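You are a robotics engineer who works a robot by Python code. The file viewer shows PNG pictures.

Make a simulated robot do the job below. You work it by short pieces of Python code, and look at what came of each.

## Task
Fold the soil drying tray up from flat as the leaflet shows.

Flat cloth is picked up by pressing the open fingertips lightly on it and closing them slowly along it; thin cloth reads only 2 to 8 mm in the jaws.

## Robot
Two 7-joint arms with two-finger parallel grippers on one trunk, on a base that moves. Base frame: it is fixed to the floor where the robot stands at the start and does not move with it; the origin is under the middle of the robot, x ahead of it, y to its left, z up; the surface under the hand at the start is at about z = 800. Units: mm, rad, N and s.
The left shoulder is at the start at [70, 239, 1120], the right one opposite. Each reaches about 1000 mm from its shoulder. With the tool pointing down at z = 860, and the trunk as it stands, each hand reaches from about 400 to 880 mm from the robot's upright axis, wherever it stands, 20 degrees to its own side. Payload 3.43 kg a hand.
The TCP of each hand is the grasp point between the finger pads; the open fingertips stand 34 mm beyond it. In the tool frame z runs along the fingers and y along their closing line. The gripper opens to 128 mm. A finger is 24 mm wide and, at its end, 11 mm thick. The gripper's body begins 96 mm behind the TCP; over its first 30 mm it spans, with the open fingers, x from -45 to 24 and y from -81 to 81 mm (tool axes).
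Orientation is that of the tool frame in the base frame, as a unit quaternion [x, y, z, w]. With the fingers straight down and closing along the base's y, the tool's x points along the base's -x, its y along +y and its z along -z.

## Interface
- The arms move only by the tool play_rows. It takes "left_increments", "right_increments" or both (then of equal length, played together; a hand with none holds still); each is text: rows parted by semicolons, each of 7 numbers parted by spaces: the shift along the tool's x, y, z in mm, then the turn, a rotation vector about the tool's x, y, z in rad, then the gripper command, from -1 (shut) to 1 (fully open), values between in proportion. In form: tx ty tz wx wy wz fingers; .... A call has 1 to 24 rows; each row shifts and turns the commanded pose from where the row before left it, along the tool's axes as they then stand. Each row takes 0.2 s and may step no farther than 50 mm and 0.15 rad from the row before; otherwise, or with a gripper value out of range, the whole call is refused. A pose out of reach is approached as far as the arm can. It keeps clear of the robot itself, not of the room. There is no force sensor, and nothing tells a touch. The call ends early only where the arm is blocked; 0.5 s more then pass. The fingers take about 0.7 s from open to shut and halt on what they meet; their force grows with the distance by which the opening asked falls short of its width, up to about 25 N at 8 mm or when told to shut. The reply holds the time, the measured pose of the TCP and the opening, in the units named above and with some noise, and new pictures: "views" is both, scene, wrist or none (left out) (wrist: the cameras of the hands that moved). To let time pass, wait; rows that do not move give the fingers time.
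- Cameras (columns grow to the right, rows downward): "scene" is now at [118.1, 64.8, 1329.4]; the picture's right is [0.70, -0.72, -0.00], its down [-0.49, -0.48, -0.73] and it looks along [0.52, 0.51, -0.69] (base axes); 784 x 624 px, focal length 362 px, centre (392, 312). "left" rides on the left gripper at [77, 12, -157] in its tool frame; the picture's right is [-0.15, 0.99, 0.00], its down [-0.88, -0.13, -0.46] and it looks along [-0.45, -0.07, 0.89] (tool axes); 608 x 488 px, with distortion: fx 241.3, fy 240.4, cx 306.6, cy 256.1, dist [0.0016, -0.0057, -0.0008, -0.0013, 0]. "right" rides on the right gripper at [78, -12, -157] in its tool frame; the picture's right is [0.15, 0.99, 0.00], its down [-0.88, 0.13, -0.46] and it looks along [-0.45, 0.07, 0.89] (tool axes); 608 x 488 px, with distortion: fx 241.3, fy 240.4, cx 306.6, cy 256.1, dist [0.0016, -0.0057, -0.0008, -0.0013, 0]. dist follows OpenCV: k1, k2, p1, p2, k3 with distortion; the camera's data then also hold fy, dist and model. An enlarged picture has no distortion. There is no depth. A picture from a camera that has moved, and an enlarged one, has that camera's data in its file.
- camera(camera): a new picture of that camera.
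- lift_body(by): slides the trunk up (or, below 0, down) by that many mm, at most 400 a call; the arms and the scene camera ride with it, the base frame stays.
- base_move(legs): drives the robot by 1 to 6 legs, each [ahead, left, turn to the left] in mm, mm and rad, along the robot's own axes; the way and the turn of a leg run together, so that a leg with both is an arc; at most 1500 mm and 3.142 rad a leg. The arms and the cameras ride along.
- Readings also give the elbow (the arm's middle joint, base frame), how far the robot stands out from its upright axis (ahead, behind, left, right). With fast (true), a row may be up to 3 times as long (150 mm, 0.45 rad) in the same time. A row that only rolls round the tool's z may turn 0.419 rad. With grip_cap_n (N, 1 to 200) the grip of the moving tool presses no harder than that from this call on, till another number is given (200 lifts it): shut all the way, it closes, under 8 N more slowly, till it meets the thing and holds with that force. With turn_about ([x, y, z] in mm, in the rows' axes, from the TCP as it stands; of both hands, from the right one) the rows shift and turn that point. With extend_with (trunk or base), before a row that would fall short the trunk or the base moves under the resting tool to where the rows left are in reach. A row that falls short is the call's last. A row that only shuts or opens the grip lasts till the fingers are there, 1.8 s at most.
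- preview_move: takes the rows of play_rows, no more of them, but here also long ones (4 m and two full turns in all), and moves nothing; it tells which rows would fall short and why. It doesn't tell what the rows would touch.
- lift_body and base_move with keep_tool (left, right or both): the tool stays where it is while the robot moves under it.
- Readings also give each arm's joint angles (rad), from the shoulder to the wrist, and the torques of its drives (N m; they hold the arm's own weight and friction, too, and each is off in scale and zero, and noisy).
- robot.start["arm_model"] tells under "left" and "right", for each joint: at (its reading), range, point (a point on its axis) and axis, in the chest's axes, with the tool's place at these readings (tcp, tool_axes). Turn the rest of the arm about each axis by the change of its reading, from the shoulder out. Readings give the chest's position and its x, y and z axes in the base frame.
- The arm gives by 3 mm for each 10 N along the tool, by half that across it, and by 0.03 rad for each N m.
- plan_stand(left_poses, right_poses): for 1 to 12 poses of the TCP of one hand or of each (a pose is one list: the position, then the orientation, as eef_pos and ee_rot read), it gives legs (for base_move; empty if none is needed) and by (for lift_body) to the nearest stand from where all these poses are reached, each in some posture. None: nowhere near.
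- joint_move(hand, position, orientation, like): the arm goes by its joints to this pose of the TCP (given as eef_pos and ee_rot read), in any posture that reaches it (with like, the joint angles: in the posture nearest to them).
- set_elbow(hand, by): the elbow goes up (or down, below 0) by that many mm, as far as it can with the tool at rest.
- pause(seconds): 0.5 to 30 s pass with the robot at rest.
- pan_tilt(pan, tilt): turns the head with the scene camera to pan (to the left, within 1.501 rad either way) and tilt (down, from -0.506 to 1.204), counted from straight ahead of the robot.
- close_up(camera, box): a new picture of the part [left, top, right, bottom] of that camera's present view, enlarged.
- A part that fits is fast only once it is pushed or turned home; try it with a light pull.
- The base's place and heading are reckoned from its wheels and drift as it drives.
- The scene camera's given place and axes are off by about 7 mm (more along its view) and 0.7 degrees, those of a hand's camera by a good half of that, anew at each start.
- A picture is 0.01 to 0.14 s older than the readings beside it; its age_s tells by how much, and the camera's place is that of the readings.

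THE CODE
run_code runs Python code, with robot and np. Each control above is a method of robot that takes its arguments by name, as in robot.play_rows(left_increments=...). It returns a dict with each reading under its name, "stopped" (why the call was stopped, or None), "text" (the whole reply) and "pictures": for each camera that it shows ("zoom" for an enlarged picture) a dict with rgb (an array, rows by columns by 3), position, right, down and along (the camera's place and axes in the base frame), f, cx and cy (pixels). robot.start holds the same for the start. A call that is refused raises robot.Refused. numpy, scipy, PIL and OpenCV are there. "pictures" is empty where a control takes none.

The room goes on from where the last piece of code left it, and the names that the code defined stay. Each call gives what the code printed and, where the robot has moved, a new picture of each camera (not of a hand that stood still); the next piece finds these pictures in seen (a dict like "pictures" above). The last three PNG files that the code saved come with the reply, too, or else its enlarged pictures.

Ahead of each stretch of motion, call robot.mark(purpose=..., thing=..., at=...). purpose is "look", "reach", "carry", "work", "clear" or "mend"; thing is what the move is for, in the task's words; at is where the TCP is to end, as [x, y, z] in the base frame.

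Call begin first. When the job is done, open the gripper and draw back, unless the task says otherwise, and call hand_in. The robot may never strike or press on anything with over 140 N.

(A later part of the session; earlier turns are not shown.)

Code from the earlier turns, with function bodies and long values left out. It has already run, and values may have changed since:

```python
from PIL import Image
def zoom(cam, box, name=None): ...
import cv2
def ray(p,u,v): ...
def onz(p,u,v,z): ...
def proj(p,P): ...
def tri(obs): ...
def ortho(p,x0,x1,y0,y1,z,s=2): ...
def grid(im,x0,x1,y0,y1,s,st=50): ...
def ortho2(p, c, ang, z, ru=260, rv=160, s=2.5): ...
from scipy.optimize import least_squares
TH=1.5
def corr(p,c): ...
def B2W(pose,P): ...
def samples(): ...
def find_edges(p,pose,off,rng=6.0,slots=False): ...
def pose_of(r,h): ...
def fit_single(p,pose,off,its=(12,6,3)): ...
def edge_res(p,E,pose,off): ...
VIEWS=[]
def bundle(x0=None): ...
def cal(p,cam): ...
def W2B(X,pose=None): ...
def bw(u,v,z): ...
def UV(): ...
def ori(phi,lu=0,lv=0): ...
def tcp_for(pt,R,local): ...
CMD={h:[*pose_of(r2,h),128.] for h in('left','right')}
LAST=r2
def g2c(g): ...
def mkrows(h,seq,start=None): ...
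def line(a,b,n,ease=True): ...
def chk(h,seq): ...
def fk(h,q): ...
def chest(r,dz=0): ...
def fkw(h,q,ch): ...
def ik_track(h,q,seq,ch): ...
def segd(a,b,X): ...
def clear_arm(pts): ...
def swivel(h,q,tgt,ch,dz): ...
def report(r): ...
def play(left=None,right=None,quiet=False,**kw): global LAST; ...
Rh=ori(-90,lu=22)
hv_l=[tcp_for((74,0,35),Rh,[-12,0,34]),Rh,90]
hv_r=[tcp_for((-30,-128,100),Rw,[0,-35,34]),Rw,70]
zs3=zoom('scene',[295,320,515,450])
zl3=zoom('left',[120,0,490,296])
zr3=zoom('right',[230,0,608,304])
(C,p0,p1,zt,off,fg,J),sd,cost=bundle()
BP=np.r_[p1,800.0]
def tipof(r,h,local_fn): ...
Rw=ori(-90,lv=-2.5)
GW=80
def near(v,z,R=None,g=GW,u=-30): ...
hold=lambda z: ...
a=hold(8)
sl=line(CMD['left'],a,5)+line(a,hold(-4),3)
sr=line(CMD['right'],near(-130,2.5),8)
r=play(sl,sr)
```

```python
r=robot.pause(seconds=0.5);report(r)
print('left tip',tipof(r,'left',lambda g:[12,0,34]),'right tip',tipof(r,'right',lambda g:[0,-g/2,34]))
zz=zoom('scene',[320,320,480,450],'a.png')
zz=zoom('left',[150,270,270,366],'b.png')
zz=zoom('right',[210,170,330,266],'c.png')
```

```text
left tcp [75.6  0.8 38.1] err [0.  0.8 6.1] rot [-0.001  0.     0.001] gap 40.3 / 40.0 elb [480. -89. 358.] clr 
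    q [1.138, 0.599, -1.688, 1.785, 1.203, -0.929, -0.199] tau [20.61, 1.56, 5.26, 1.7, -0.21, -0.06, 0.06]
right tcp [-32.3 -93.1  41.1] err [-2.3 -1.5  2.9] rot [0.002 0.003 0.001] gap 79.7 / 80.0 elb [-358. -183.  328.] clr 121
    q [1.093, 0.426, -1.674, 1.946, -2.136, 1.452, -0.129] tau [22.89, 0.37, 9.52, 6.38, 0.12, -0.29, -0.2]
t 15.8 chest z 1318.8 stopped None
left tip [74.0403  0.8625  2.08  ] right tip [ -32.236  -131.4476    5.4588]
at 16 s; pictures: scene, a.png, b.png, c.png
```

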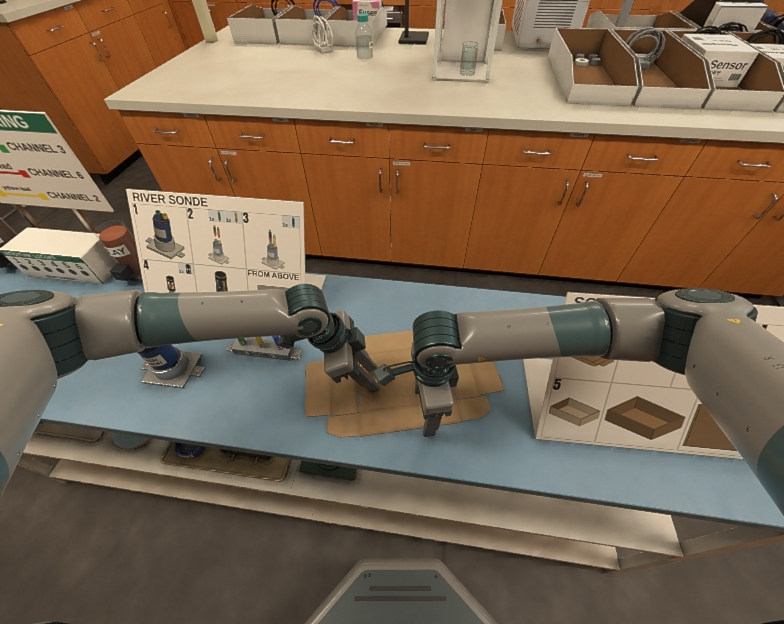

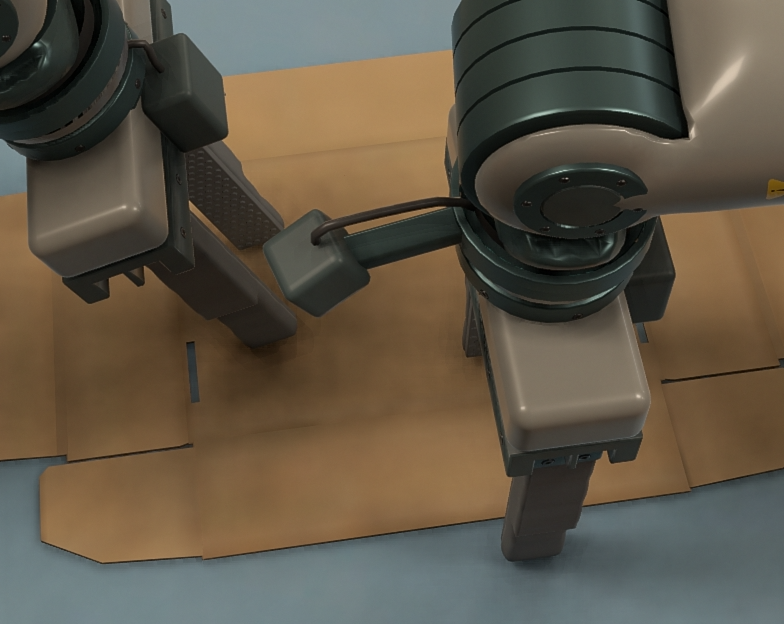

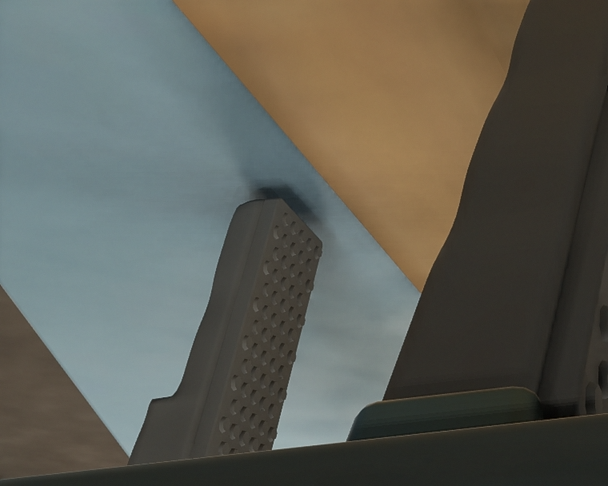

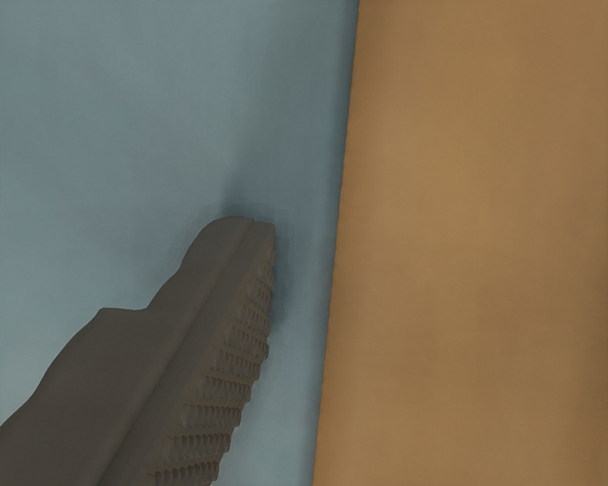

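```python
robot.mark(purpose="reach", thing="edge of the near long wall", at=near(-125,0)[0].tolist())
r=play(right=line(CMD['right'],near(-124.5,-2.8),2),grip_cap_n=4)
print('right tip',tipof(r,'right',lambda g:[0,-g/2,34]))
zz=zoom('left',[150,270,270,366],'b.png')
zz=zoom('right',[210,170,330,266],'c.png')
```

```text
left tcp [75.6  0.8 38.1] err [0.  0.8 6.1] rot [-0.001  0.     0.001] gap 40.3 / 40.0 elb [477. -87. 358.] clr 
    q [1.138, 0.599, -1.688, 1.785, 1.203, -0.929, -0.201] tau [20.11, 1.11, 5.36, 1.65, -0.12, 0.02, 0.02]
right tcp [-32.  -89.   34.9] err [-2. -3.  2.] rot [0.006 0.003 0.001] gap 80.1 / 80.0 elb [-355. -182.  332.] clr 118
    q [1.091, 0.419, -1.674, 1.918, -2.129, 1.443, -0.147] tau [22.19, -1.38, 9.71, 4.33, -0.42, -0.68, -0.11]
t 16.5 chest z 1318.9 stopped None
right tip [ -31.9425 -127.7369   -0.5769]
at 17 s; pictures: scene, right, b.png, c.png
```

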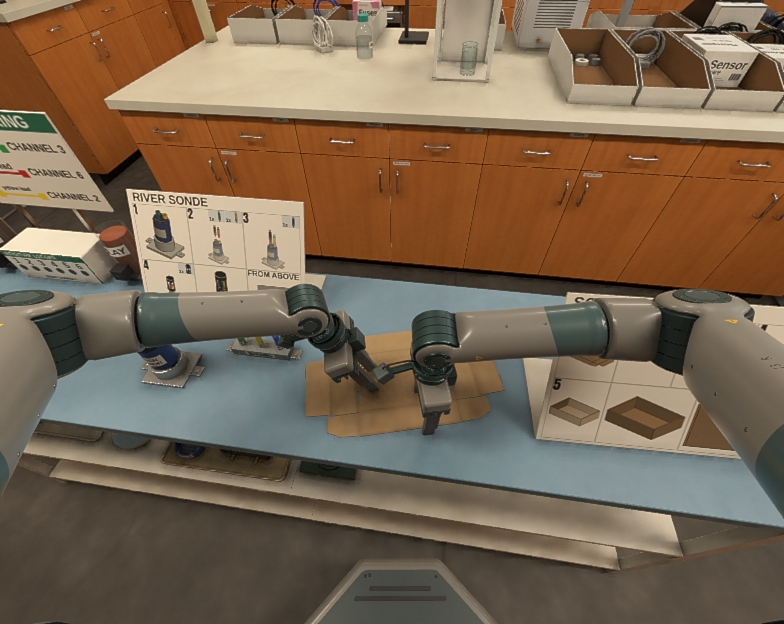

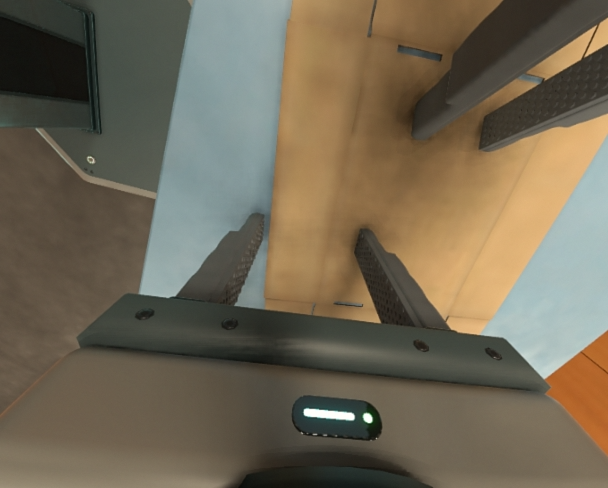

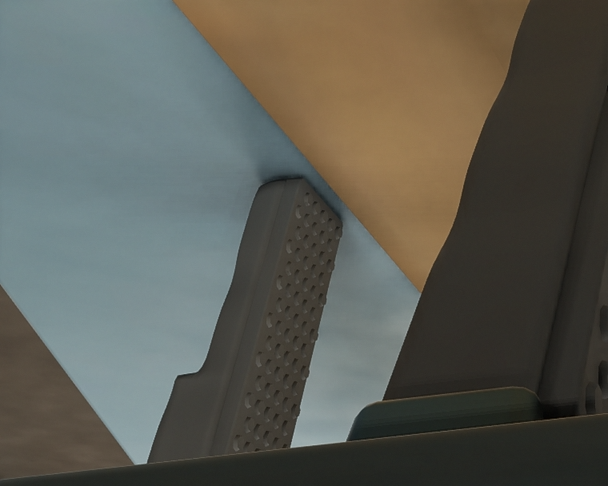

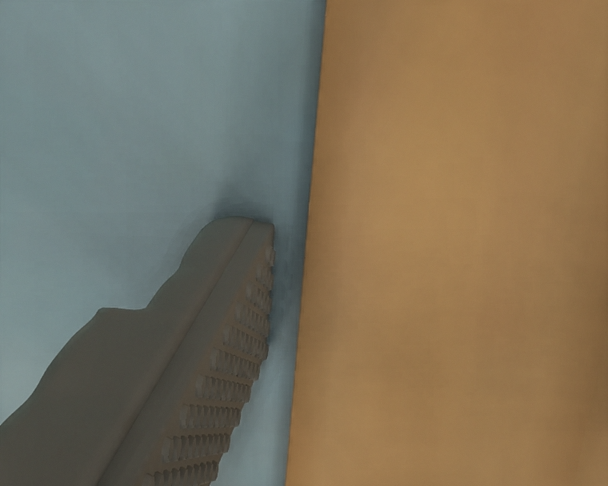

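```python
HV=70.8
def wallpath(over,ov=2.5):
    "(distance outside the crease, height) of the pad's lower edge"
    out=[]
    for th in(2,5,10,17,25,34,44,55):
        t=np.radians(th);out.append(((52.0-ov)*np.cos(t)+0.75*np.sin(t),-0.8+51.5*np.sin(t)))
    out+=[(19.5,43.5),(10,43.5),(1.2,43.0)]
    n=int(np.ceil((over-90)/11))
    for k in range(1,n+1):
        t=np.radians(90+(over-90)*(1-(1-k/n)**1.4));out.append((42*np.cos(t)+1.2*np.sin(t),1+42*np.sin(t)-1.2*np.cos(t)))
    return out
robot.mark(purpose="work", thing="near long wall of the tray", at=near(-56,40)[0].tolist())
seq=[near(-120.5,-2.6),near(-117.8,-2.5),near(-117.8,-2.5)]+[near(-HV-d+2.2,z-1.7) for d,z in wallpath(110)]
r=play(right=seq,grip_cap_n=3.5)
print('right tip',tipof(r,'right',lambda g:[0,-g/2,34]))
zz=zoom('scene',[295,320,515,450],'a.png');zz=zoom('left',[60,60,360,360],'b.png')
```

```text
left tcp [75.7  1.3 38. ] err [0.1 1.3 6. ] rot [-0.001 -0.002  0.001] gap 39.8 / 40.0 elb [477. -87. 359.] clr 
    q [1.138, 0.599, -1.688, 1.785, 1.201, -0.929, -0.197] tau [19.64, 1.43, 5.09, 1.83, -0.14, -0.07, -0.01]
right tcp [-31.6 -18.   76.7] err [-1.6 -1.2  1.8] rot [0.002 0.    0.001] gap 79.5 / 80 elb [-344. -156.  361.] clr 111
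    q [1.178, 0.38, -1.607, 1.772, -2.011, 1.456, -0.281] tau [24.85, -0.76, 10.66, 5.3, -0.02, -0.53, -0.11]
t 20.1 chest z 1318.8 stopped None
right tip [-31.6576 -56.3611  41.0926]
at 20 s; pictures: scene, right, a.png, b.png
```

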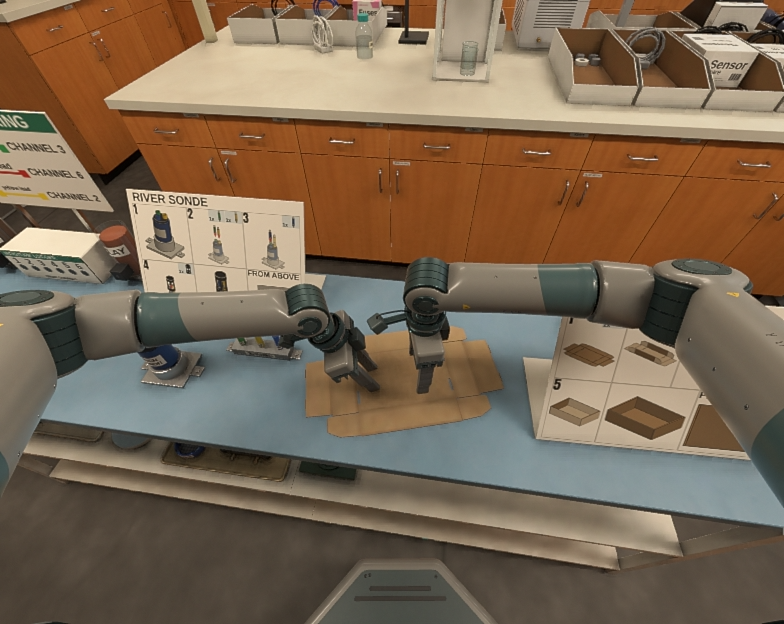

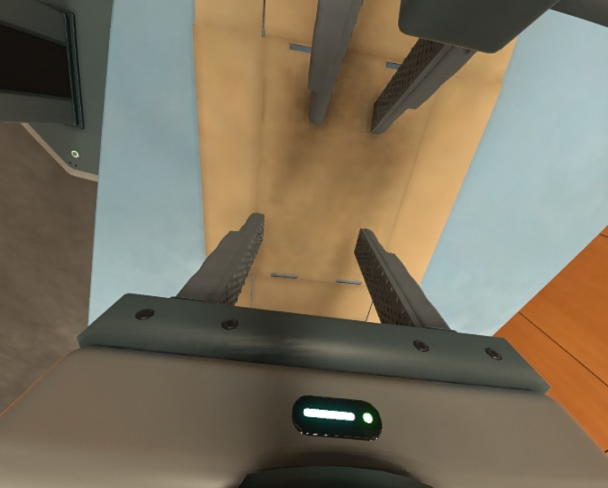

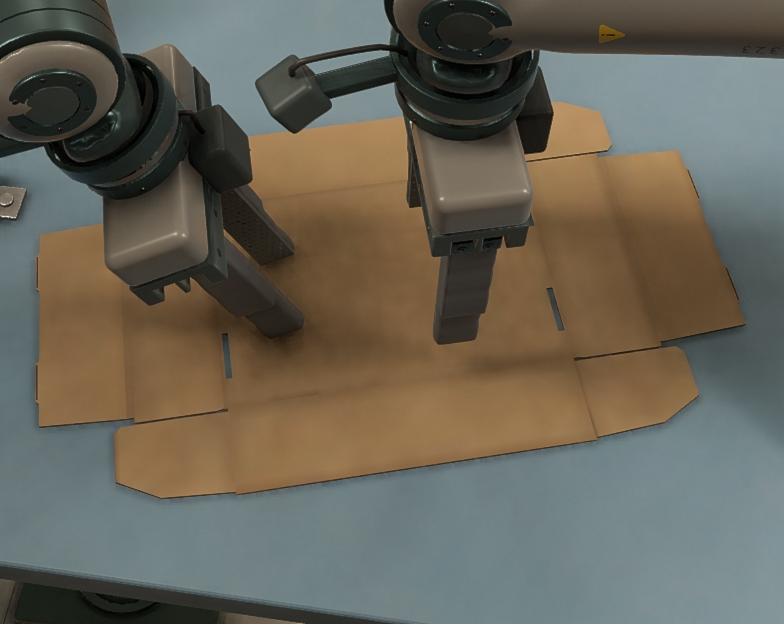

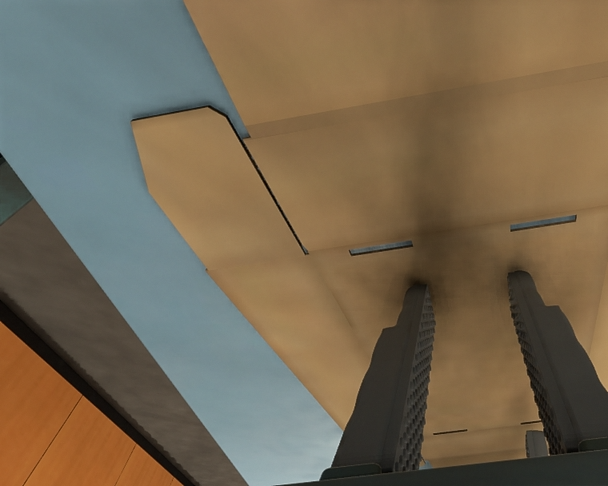

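```python
def fit_flat(pics,pose,rngs=(7,4,3)):
    pose=np.array(pose,float)
    for rng in rngs:
        Es=[find_edges(p,pose,off,rng) for p in pics]
        f=lambda x:np.concatenate([edge_res(p,E,np.r_[x,pose[3]],off) for p,E in zip(pics,Es)])
        pose[:3]=least_squares(f,pose[:3],loss='soft_l1',f_scale=0.5,x_scale=[1,1,.01]).x
    return pose,[len(E) for E in Es],np.std(f(pose[:3])).round(2)
zs4=cal(zoom('scene',[295,320,515,450]),'scene');zl4=cal(zoom('left',[80,0,520,352]),'left');zr4=cal(zoom('right',[160,0,560,320]),'right')
print(BP)
for p in(cal(zs3,'scene'),zs4,zl4,zr4):
    po,n,s=fit_flat([p],BP);print(po,W2B([po[0],po[1],800])[0].round(2),n,s)
```

```text
[565.0706 457.4878   0.555  800.    ]
[565.7944 457.4539   0.5553 800.    ] [-0.41  0.6   0.  ] [109] 0.18
[567.2192 458.4966   0.5674 800.    ] [-0.27  2.36  0.  ] [125] 0.16
[565.868  457.5781   0.5678 800.    ] [-0.34  0.73  0.  ] [114] 0.21
[568.8136 457.2827   0.5666 800.    ] [-2.15  3.07  0.  ] [76] 0.11
at 20 s; pictures: 055_zoom.png, 056_zoom.png, 057_zoom.png
```

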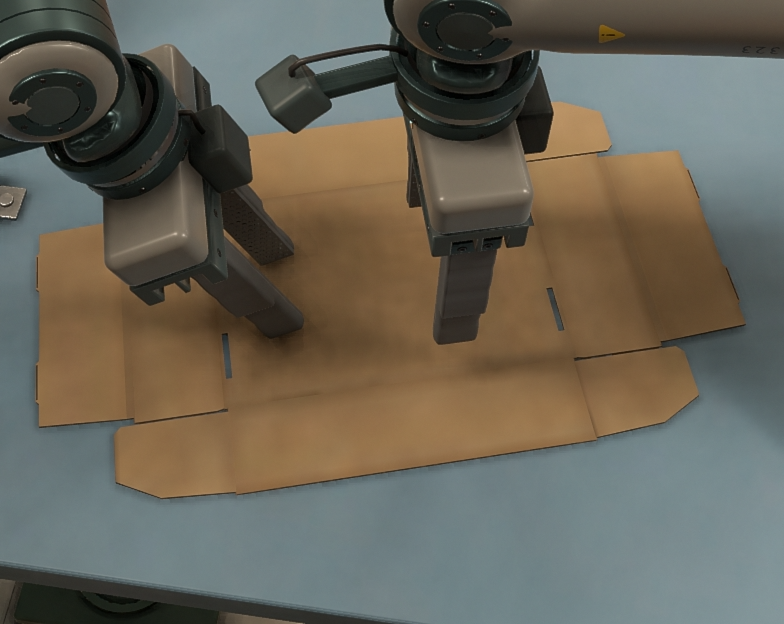

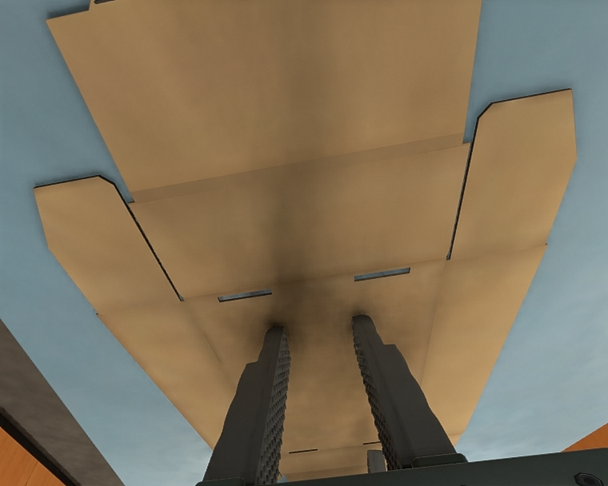

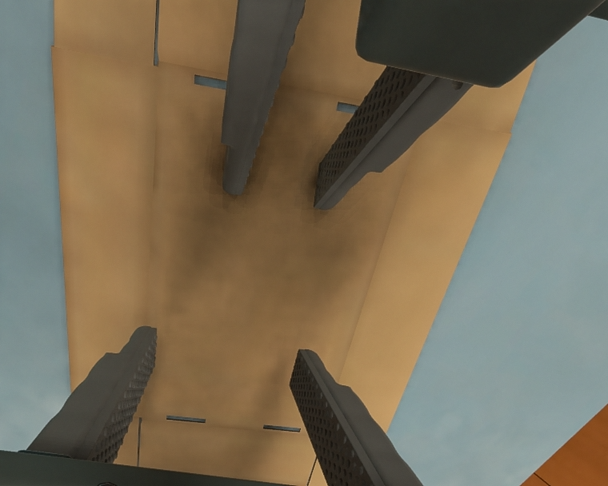

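```python
left_now=[CMD['left'][0].copy(),CMD['left'][1],40]
BP=np.array([566.9,458.0,0.5672,800.])
Rw=ori(-90,lv=-2.5)
def wrench(r,h,r0):
    "rough outside force from the change of the joint torques, in (u,v,z)"
    q=np.array(r[h+'_joint angles']);ch=chest(r);P0,R0,_=fkw(h,q,ch);Jm=np.zeros((3,7))
    for j in range(7):
        d=q.copy();d[j]+=1e-4;Jm[:,j]=(fkw(h,d,ch)[0]-P0)/1e-4/1000
    dt=np.array(r[h+'_joint torques'])-np.array(r0[h+'_joint torques']);w=np.array([1,1,1,1,4,4,4.])
    F=-np.linalg.lstsq(Jm.T*w[:,None],dt*w,rcond=None)[0];U,V=UV();return np.round([F@U,F@V,F[2]],1)
rA=LAST
robot.mark(purpose="mend", thing="edge of the near long wall", at=near(-123,0,u=-20)[0].tolist())
a=near(-127,14,u=-20);b=near(-125.5,-3.0,u=-20)
sr=line(CMD['right'],a,5)+line(a,b,3)
sl=line(CMD['left'],[left_now[0]+[0,0,-6],left_now[1],40],4)
r=play(sl,sr);rB=r
print('left force',wrench(r,'left',rA),'tip',tipof(r,'left',lambda g:[12,0,34]))
print('right tip',tipof(r,'right',lambda g:[0,-g/2,34]))
r=play(right=[near(-121,-3,u=-20),near(-117,-3,u=-20),near(-115,-3,u=-20)],grip_cap_n=2.5)
print('right tip',tipof(r,'right',lambda g:[0,-g/2,34]),wrench(r,'right',rB),wrench(r,'left',rB))
zz=zoom('left',[160,260,260,340],'b.png');zz=zoom('right',[215,175,315,255],'c.png')
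print(fit_flat([cal(zoom('scene',[295,320,515,450]),'scene')],BP))
```

```text
left tcp [76.4  0.4 37.8] err [ 0.2  1.3 11.8] rot [-0.002 -0.004  0.001] gap 39.8 / 40.0 elb [476. -82. 359.] clr 
    q [1.136, 0.597, -1.686, 1.778, 1.208, -0.927, -0.206] tau [14.25, 1.01, 1.01, -0.91, -0.55, -0.58, -0.05]
right tcp [-20.9 -88.9  36.2] err [-0.9 -1.9  3.5] rot [-0.    -0.001 -0.002] gap 79.3 / 80.0 elb [-347. -178.  327.] clr 124
    q [1.098, 0.396, -1.682, 1.906, -2.129, 1.442, -0.145] tau [20.13, -0.55, 8.2, 5.46, 0.06, -0.53, -0.2]
t 22.0 chest z 1317.7 stopped None
left force [ 2.9 -1.9 13.7] tip [74.5934  0.4209  1.7874]
right tip [ -20.8212 -127.0668    0.4928]
left tcp [76.8 -0.7 37. ] err [ 0.7  0.2 11. ] rot [-0.003 -0.003  0.003] gap 39.8 / 40.0 elb [476. -82. 359.] clr 
    q [1.136, 0.597, -1.686, 1.775, 1.208, -0.925, -0.208] tau [14.19, 0.94, 0.74, -0.01, -0.37, -0.87, -0.01]
right tcp [-20.8 -80.8  36.4] err [-0.8 -4.3  3.7] rot [ 0.021 -0.004  0.005] gap 82.0 / 80 elb [-343. -175.  332.] clr 121
    q [1.105, 0.386, -1.677, 1.862, -2.094, 1.436, -0.187] tau [25.84, -1.09, 11.54, 2.39, -1.88, -0.85, -0.07]
t 23.4 chest z 1318.6 stopped None
right tip [ -21.1406 -121.0715    1.4863] [-0.2 -8.7 -2.9] [-1.2  1.5 -1.4]
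(array([568.5163, 459.6696,   0.5773, 800.    ]), [92], np.float64(0.18))
at 23 s; pictures: scene, right, b.png, c.png
```

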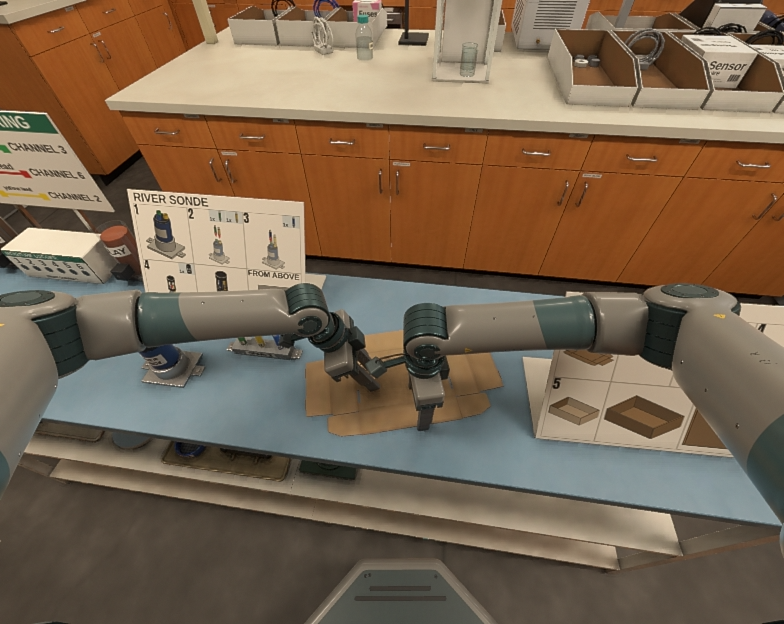

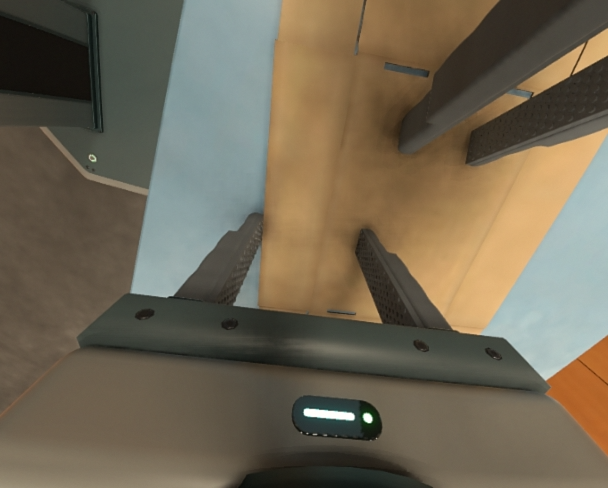

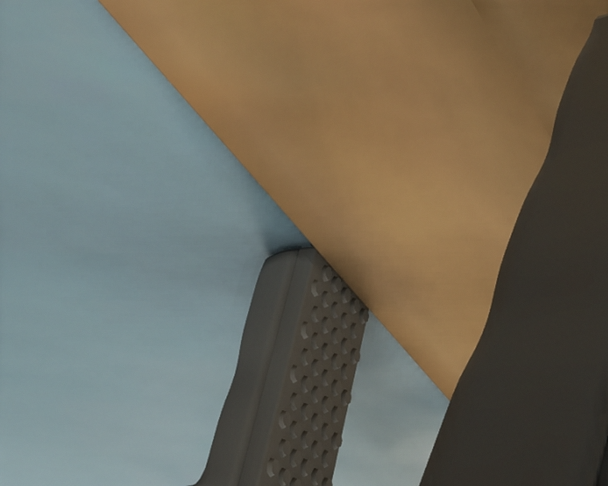

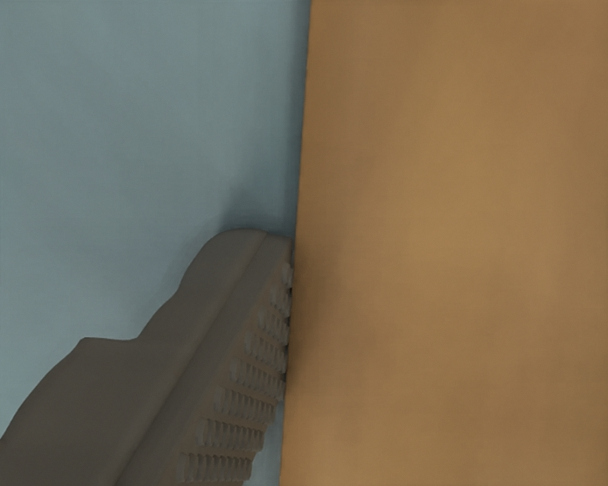

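```python
robot.mark(purpose="work", thing="near long wall of the tray", at=near(-113,12,u=-20)[0].tolist())
r=play(right=[near(-114.8,-1,u=-20),near(-114.3,3.5,u=-20),near(-112.8,10,u=-20)])
print('right tip',tipof(r,'right',lambda g:[0,-g/2,34]),wrench(r,'right',rB),wrench(r,'left',rB))
zz=zoom('scene',[295,320,515,450],'a.png');zz=zoom('left',[130,230,290,358],'b.png');zz=zoom('right',[215,175,315,255],'c.png')
```

```text
left tcp [76.7 -0.3 37. ] err [ 0.5  0.5 11. ] rot [-0.001 -0.004  0.005] gap 39.8 / 40.0 elb [476. -82. 359.] clr 
    q [1.136, 0.597, -1.686, 1.778, 1.206, -0.927, -0.202] tau [14.05, 1.74, 0.75, -0.24, -0.42, -0.72, -0.08]
right tcp [-22.6 -76.   45.8] err [-2.6 -1.6  0.1] rot [ 0.003 -0.003  0.   ] gap 80.5 / 80 elb [-343. -173.  340.] clr 122
    q [1.119, 0.389, -1.669, 1.883, -2.098, 1.452, -0.171] tau [23.71, -1.17, 10.47, 5.9, -0.14, -0.33, -0.14]
t 24.5 chest z 1318.6 stopped None
right tip [ -22.7487 -114.8003   10.2032] [ 0.8 -0.5 -7.5] [-1.1  1.  -1. ]
at 24 s; pictures: scene, right, a.png, b.png, c.png
```

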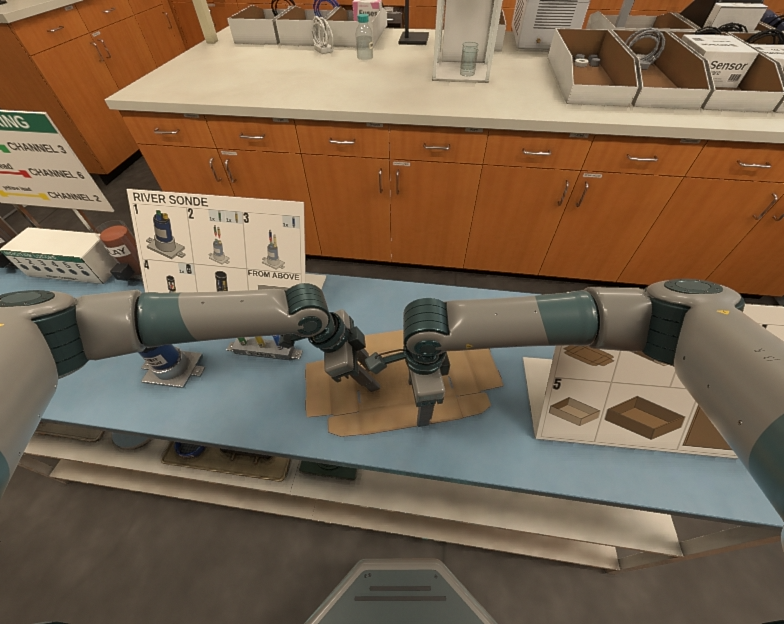

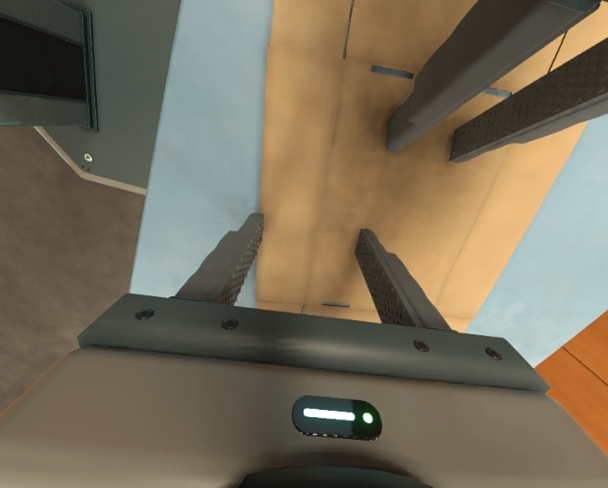

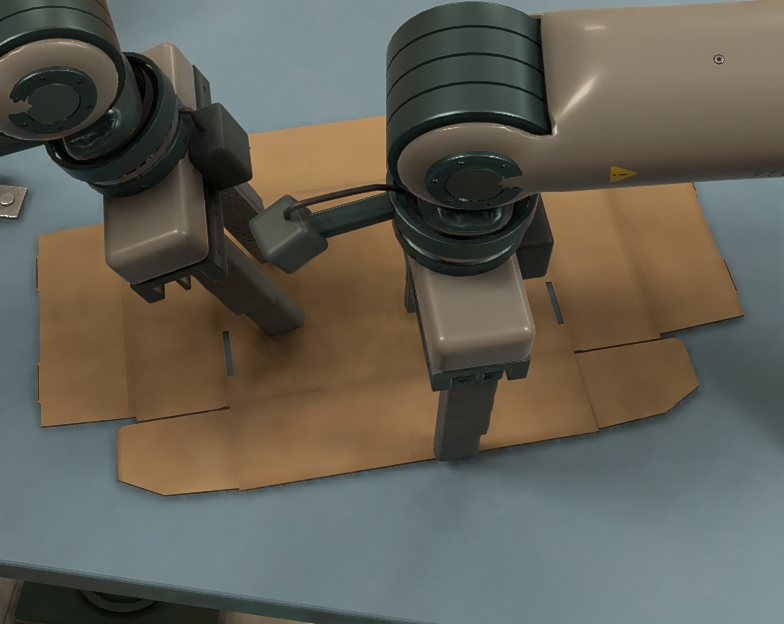

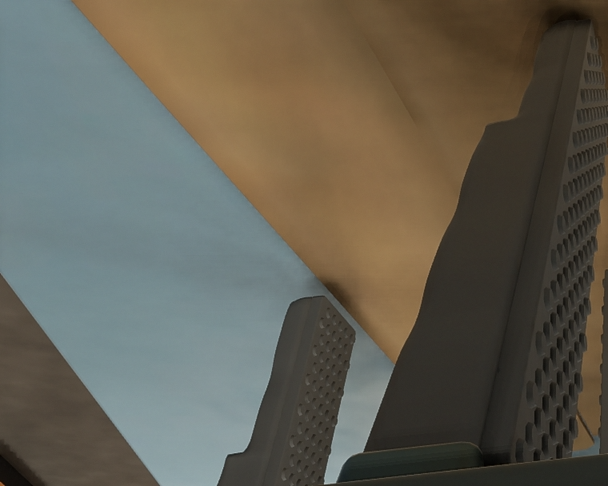

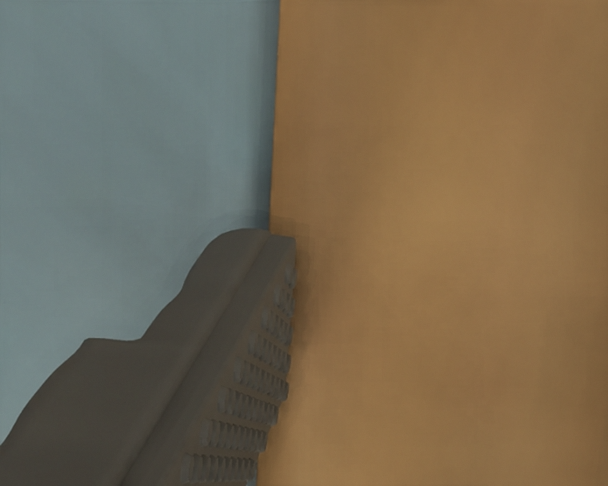

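```python
zs5=cal(zoom('scene',[295,320,515,450]),'scene');zl5=cal(zoom('left',[80,0,520,352]),'left');zr5=cal(zoom('right',[160,0,560,320]),'right')
po,n,s=fit_flat([zs5,zl5,zr5],BP);print(po,n,s);BP=po
Rw=ori(-90,lv=-3.5);GW=100
def near(v,z,R=None,g=None,u=-20):
    R=R or Rw;g=g or GW;return [tcp_for((u,v,z),R,[0,-g/2,34]),R,g]
print('tip now',tipof(LAST,'right',lambda g:[0,-g/2,34]))
robot.mark(purpose="mend", thing="edge of the near long wall", at=near(-123,0)[0].tolist())
r=play(right=[near(-120,10),near(-125,7),near(-125.5,1),near(-125,-4),near(-124.5,-6)],grip_cap_n=3.5);rC=r
print('right tip',tipof(r,'right',lambda g:[0,-g/2,34]),tipof(r,'right',lambda g:[0,g/2,34]),wrench(r,'right',rB))
zz=zoom('left',[160,260,260,340],'b.png');zz=zoom('right',[195,170,295,250],'c.png')
```

```text
[568.53   459.5618   0.5804 800.    ] [83, 104, 28] 0.7
tip now [ -21.6406 -117.3106   10.2032]
left tcp [76.3 -1.7 37. ] err [ 0.5  0.4 11. ] rot [-0.001 -0.004  0.005] gap 39.8 / 40.0 elb [477. -78. 359.] clr 
    q [1.134, 0.597, -1.686, 1.777, 1.206, -0.925, -0.204] tau [13.69, 0.48, 0.5, -0.02, -0.15, -0.78, -0.08]
right tcp [-22.8 -78.5  37.8] err [-2.8 -1.8  6.8] rot [ 0.013 -0.001 -0.002] gap 99.3 / 100 elb [-344. -188.  331.] clr 126
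    q [1.105, 0.393, -1.677, 1.874, -2.121, 1.431, -0.185] tau [18.29, -1.14, 7.16, 4.13, -0.25, -0.94, -0.19]
t 25.7 chest z 1319.4 stopped None
right tip [ -22.6932 -126.4102    1.4391] [-22.9142 -27.2266   6.2404] [-1.7 -2.   6.2]
at 26 s; pictures: scene, right, b.png, c.png
```

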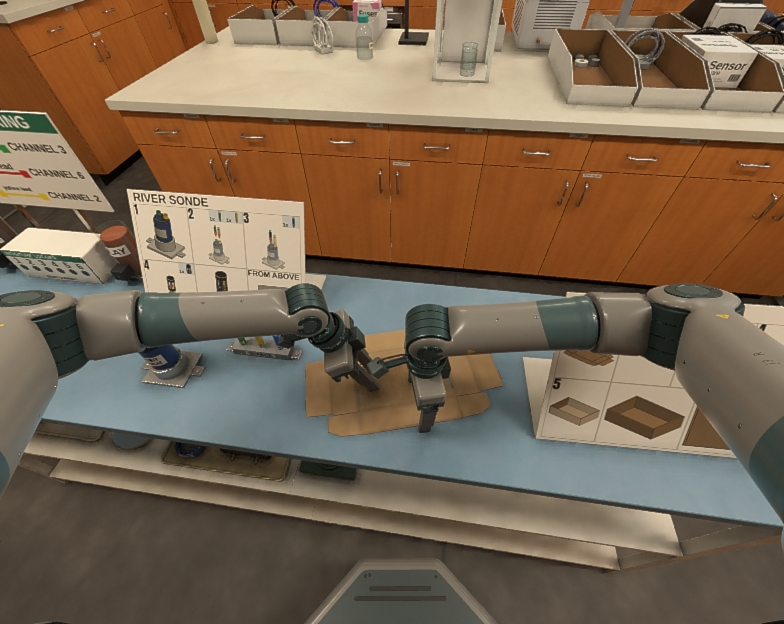

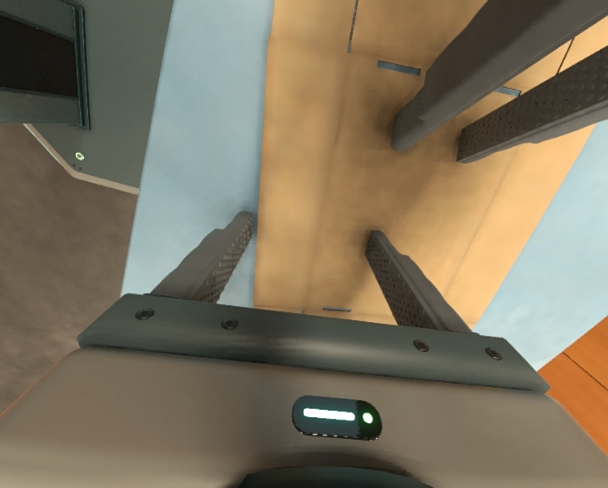

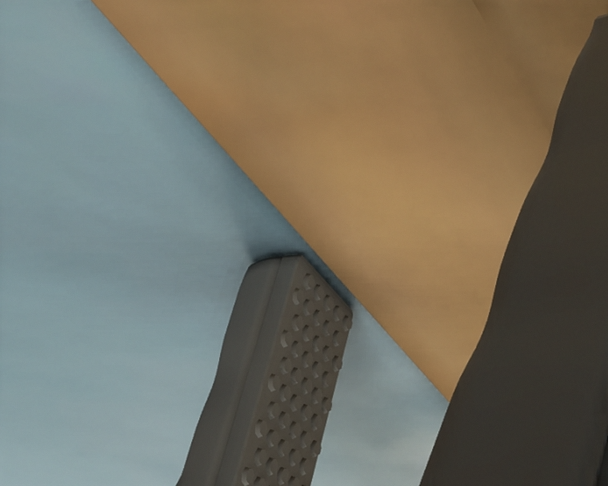

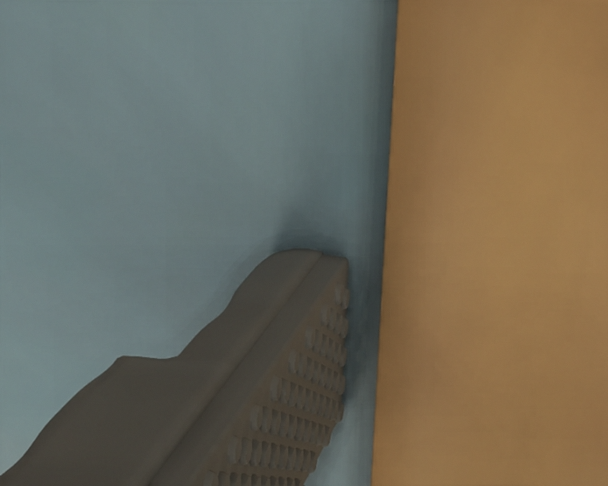

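```python
HZ=0.9
def rot_u(P,su,u0,a): # fold about the line u=su*u0
    P=P.copy();d=su*P[:,0]-u0;h=P[:,2]-HZ;c,s=np.cos(np.radians(a)),np.sin(np.radians(a))
    P[:,0]=su*(u0+d*c-h*s);P[:,2]=HZ+d*s+h*c;return P
def rot_v(P,sv,v0,a):
    return rot_u(P[:,[1,0,2]],sv,v0,a)[:,[1,0,2]]
def model(A,z=TH):
    "A: dict of angles: w(sv), e(su,sv), end(su), sp(su), in(su)"
    out={};mk=lambda L,su=1,sv=1:np.array([(su*u,sv*v,z) for u,v in L],float)
    out['floor']=mk([(105.2,70.8),(-105.2,70.8),(-105.2,-70.8),(105.2,-70.8)])
    for sv in(1,-1):
        out['w',sv]=rot_v(mk([(103.2,70.8),(103.2,122.6),(-103.2,122.6),(-103.2,70.8)],1,sv),sv,70.8,A.get(('w',sv),0))
        for su in(1,-1):
            P=mk([(103.2,73.2),(165.8,73.2),(169.7,77),(169.7,105.5),(145,118.2),(103.2,121)],su,sv)
            out['e',su,sv]=rot_v(rot_u(P,su,103.2,A.get(('e',su,sv),0)),sv,70.8,A.get(('w',sv),0))
            out['slot',su,sv]=mk([(99,22.7),(102.7,22.7),(102.7,52.5),(99,52.5)],su,sv)
    for su in(1,-1):
        f1=lambda P:rot_u(P,su,105.2,A.get(('end',su),0));f2=lambda P:f1(rot_u(P,su,157.5,A.get(('sp',su),0)));f3=lambda P:f2(rot_u(P,su,162,A.get(('in',su),0)))
        out['end',su]=f1(mk([(105.2,71.6),(157.5,71.6),(157.5,-71.6),(105.2,-71.6)],su))
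        out['sp',su]=f2(mk([(157.5,68.5),(162,68.5),(162,-68.5),(157.5,-68.5)],su))
        out['in',su]=f3(mk([(162,68.5),(212.6,65.7),(212.6,51),(214.6,50),(214.6,25.5),(212.6,24),(212.6,-24),(214.6,-25.5),(214.6,-50),(212.6,-51),(212.6,-65.7),(162,-68.5)],su))
    return out
def overlay(p,A,name,pose=None,keys=None):
    im=p['rgb'].copy()
    for k,P in model(A).items():
        if keys and (k if isinstance(k,str) else k[0]) not in keys: continue
        uv=proj(p,B2W(BP if pose is None else pose,P))-0.5
        cv2.polylines(im,[np.round(uv*8).astype(np.int32)],True,(0,255,0),1,cv2.LINE_AA,3)
    Image.fromarray(im).save(name)
robot.mark(purpose="mend", thing="near long wall of the tray", at=near(-121,3)[0].tolist())
r=play(right=[near(-121,-4.2),near(-117.5,-3.8)],grip_cap_n=3.5)
print('right tip',tipof(r,'right',lambda g:[0,-g/2,34]),wrench(r,'right',rB))
k1=zoom('left',[160,260,260,340]);m1=zoom('right',[195,170,295,250])
r=play(right=[near(-117.2,-1),near(-117,1.0)])
print('right tip',tipof(r,'right',lambda g:[0,-g/2,34]),wrench(r,'right',rB))
k2=zoom('left',[160,260,260,340]);m2=zoom('right',[195,170,295,250])
Image.fromarray(np.hstack([k1['rgb'],k2['rgb']])).save('a.png');Image.fromarray(np.hstack([m1['rgb'],m2['rgb']])).save('b.png')
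overlay(cal(zoom('scene',[295,320,515,450]),'scene'),{},'c.png')
```

```text
left tcp [76.3 -1.7 37. ] err [ 0.5  0.4 11. ] rot [-0.001 -0.004  0.005] gap 39.8 / 40.0 elb [478. -77. 356.] clr 
    q [1.136, 0.597, -1.686, 1.775, 1.208, -0.925, -0.206] tau [13.76, 0.96, 0.5, 0.37, -0.26, -0.83, -0.04]
right tcp [-22.4 -74.8  35.9] err [-2.4 -5.1  2.7] rot [ 0.024  0.002 -0.002] gap 101.2 / 100 elb [-341. -184.  334.] clr 122
    q [1.108, 0.387, -1.672, 1.85, -2.1, 1.428, -0.206] tau [23.61, 0.62, 10.69, 1.43, -2.04, -1.03, -0.25]
t 26.6 chest z 1318.7 stopped None
right tip [ -22.2442 -124.0644    0.0256] [-0.  -9.8  2.8]
left tcp [76.2 -1.5 37. ] err [ 0.5  0.6 11. ] rot [-0.001 -0.004  0.005] gap 39.8 / 40.0 elb [478. -77. 356.] clr 
    q [1.136, 0.597, -1.686, 1.777, 1.206, -0.925, -0.202] tau [13.82, 1.13, 0.53, 0.08, -0.34, -0.76, -0.07]
right tcp [-22.9 -73.1  38.2] err [-2.9 -3.9  0.2] rot [0.014 0.001 0.   ] gap 100.7 / 100 elb [-340. -184.  332.] clr 126
    q [1.11, 0.389, -1.672, 1.861, -2.112, 1.429, -0.197] tau [27.6, -0.15, 11.25, 4.51, -1.3, -0.78, -0.02]
t 27.3 chest z 1318.4 stopped None
right tip [ -22.9451 -121.7626    1.8525] [ 0.7 -5.9 -8.3]
at 27 s; pictures: scene, right, a.png, b.png, c.png
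```

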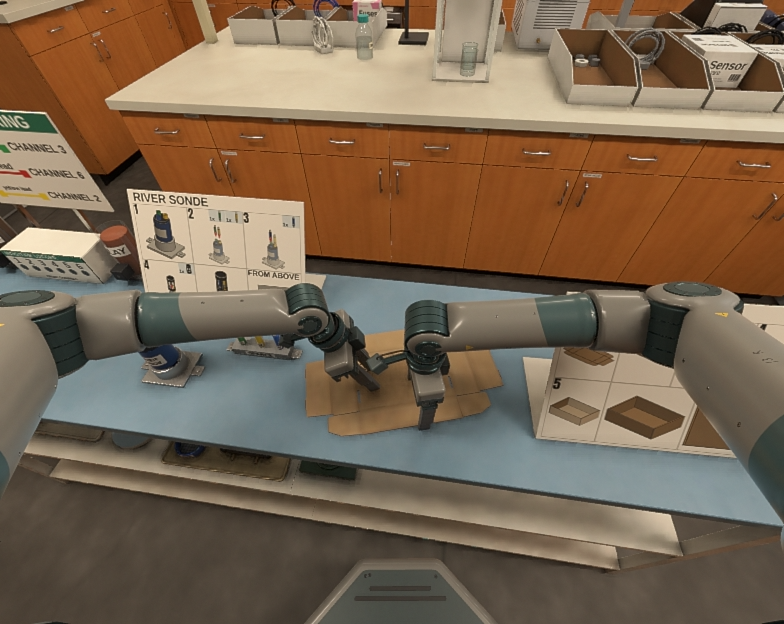

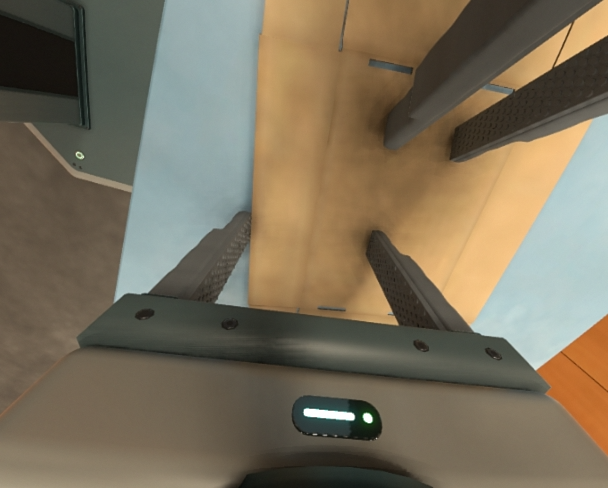

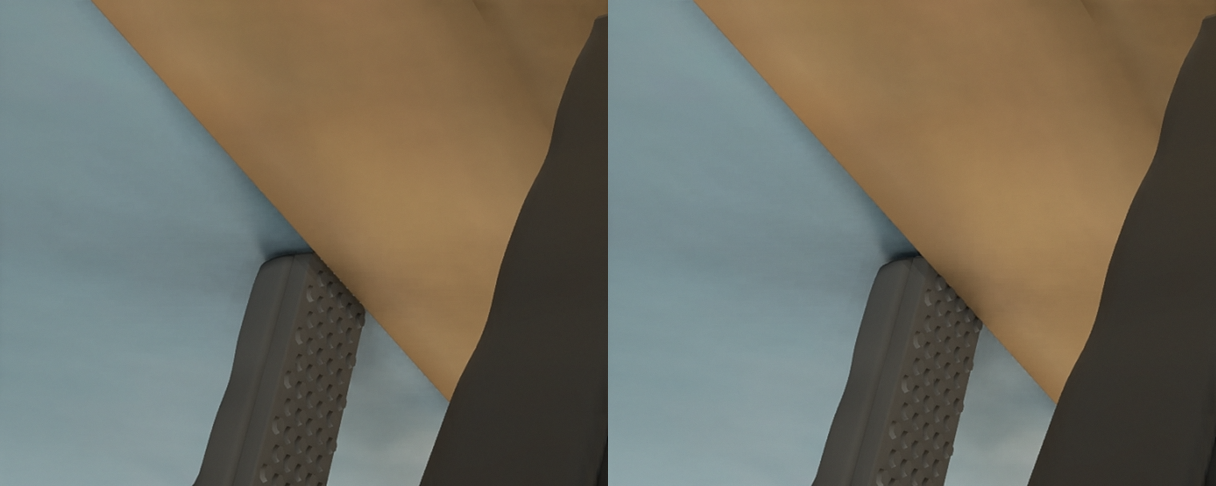

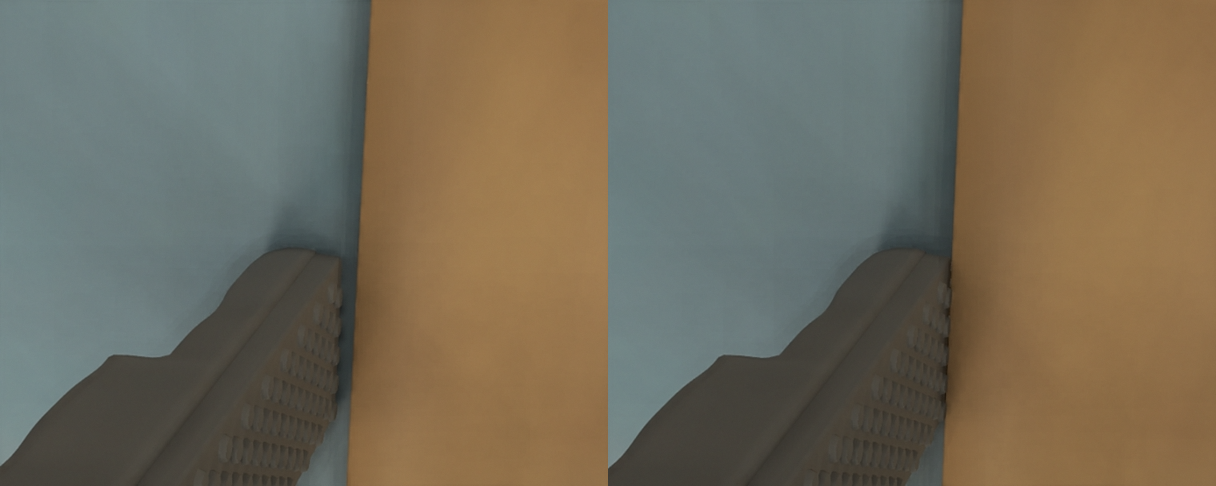

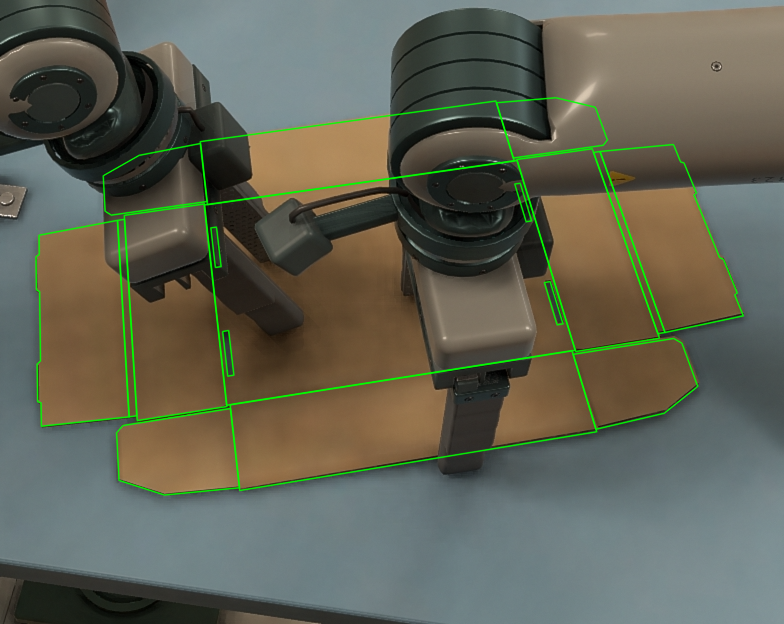

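```python
robot.mark(purpose="work", thing="near long wall of the tray", at=near(-114,12)[0].tolist())
r=play(right=[near(-116.6,4),near(-115.8,8),near(-114.8,12)])
print('right tip',tipof(r,'right',lambda g:[0,-g/2,34]),wrench(r,'right',rB))
k3=zoom('left',[160,260,260,340]);m3=zoom('right',[195,170,295,250])
Image.fromarray(np.hstack([k3['rgb'],m3['rgb']])).save('a.png')
overlay(cal(zoom('scene',[295,320,515,450]),'scene'),{('w',-1):12},'c.png')
```

```text
left tcp [75.6 -0.5 37.2] err [-0.1  1.6 11.2] rot [-0.001 -0.004  0.005] gap 39.8 / 40.0 elb [478. -80. 359.] clr 
    q [1.136, 0.597, -1.686, 1.777, 1.206, -0.927, -0.202] tau [14.24, 1.16, 0.48, 0.55, -0.29, -0.76, -0.08]
right tcp [-22.1 -71.6  48.3] err [-2.1 -4.6 -0.7] rot [ 0.008 -0.001 -0.001] gap 100.7 / 100 elb [-341. -179.  341.] clr 128
    q [1.124, 0.391, -1.665, 1.876, -2.101, 1.443, -0.192] tau [26.75, -1.72, 13.39, 5.69, -0.98, -1.08, 0.14]
t 28.2 chest z 1318.5 stopped None
right tip [ -22.1395 -120.0717   11.6871] [ -1.2  -4.4 -10.8]
at 28 s; pictures: scene, right, a.png, c.png
```

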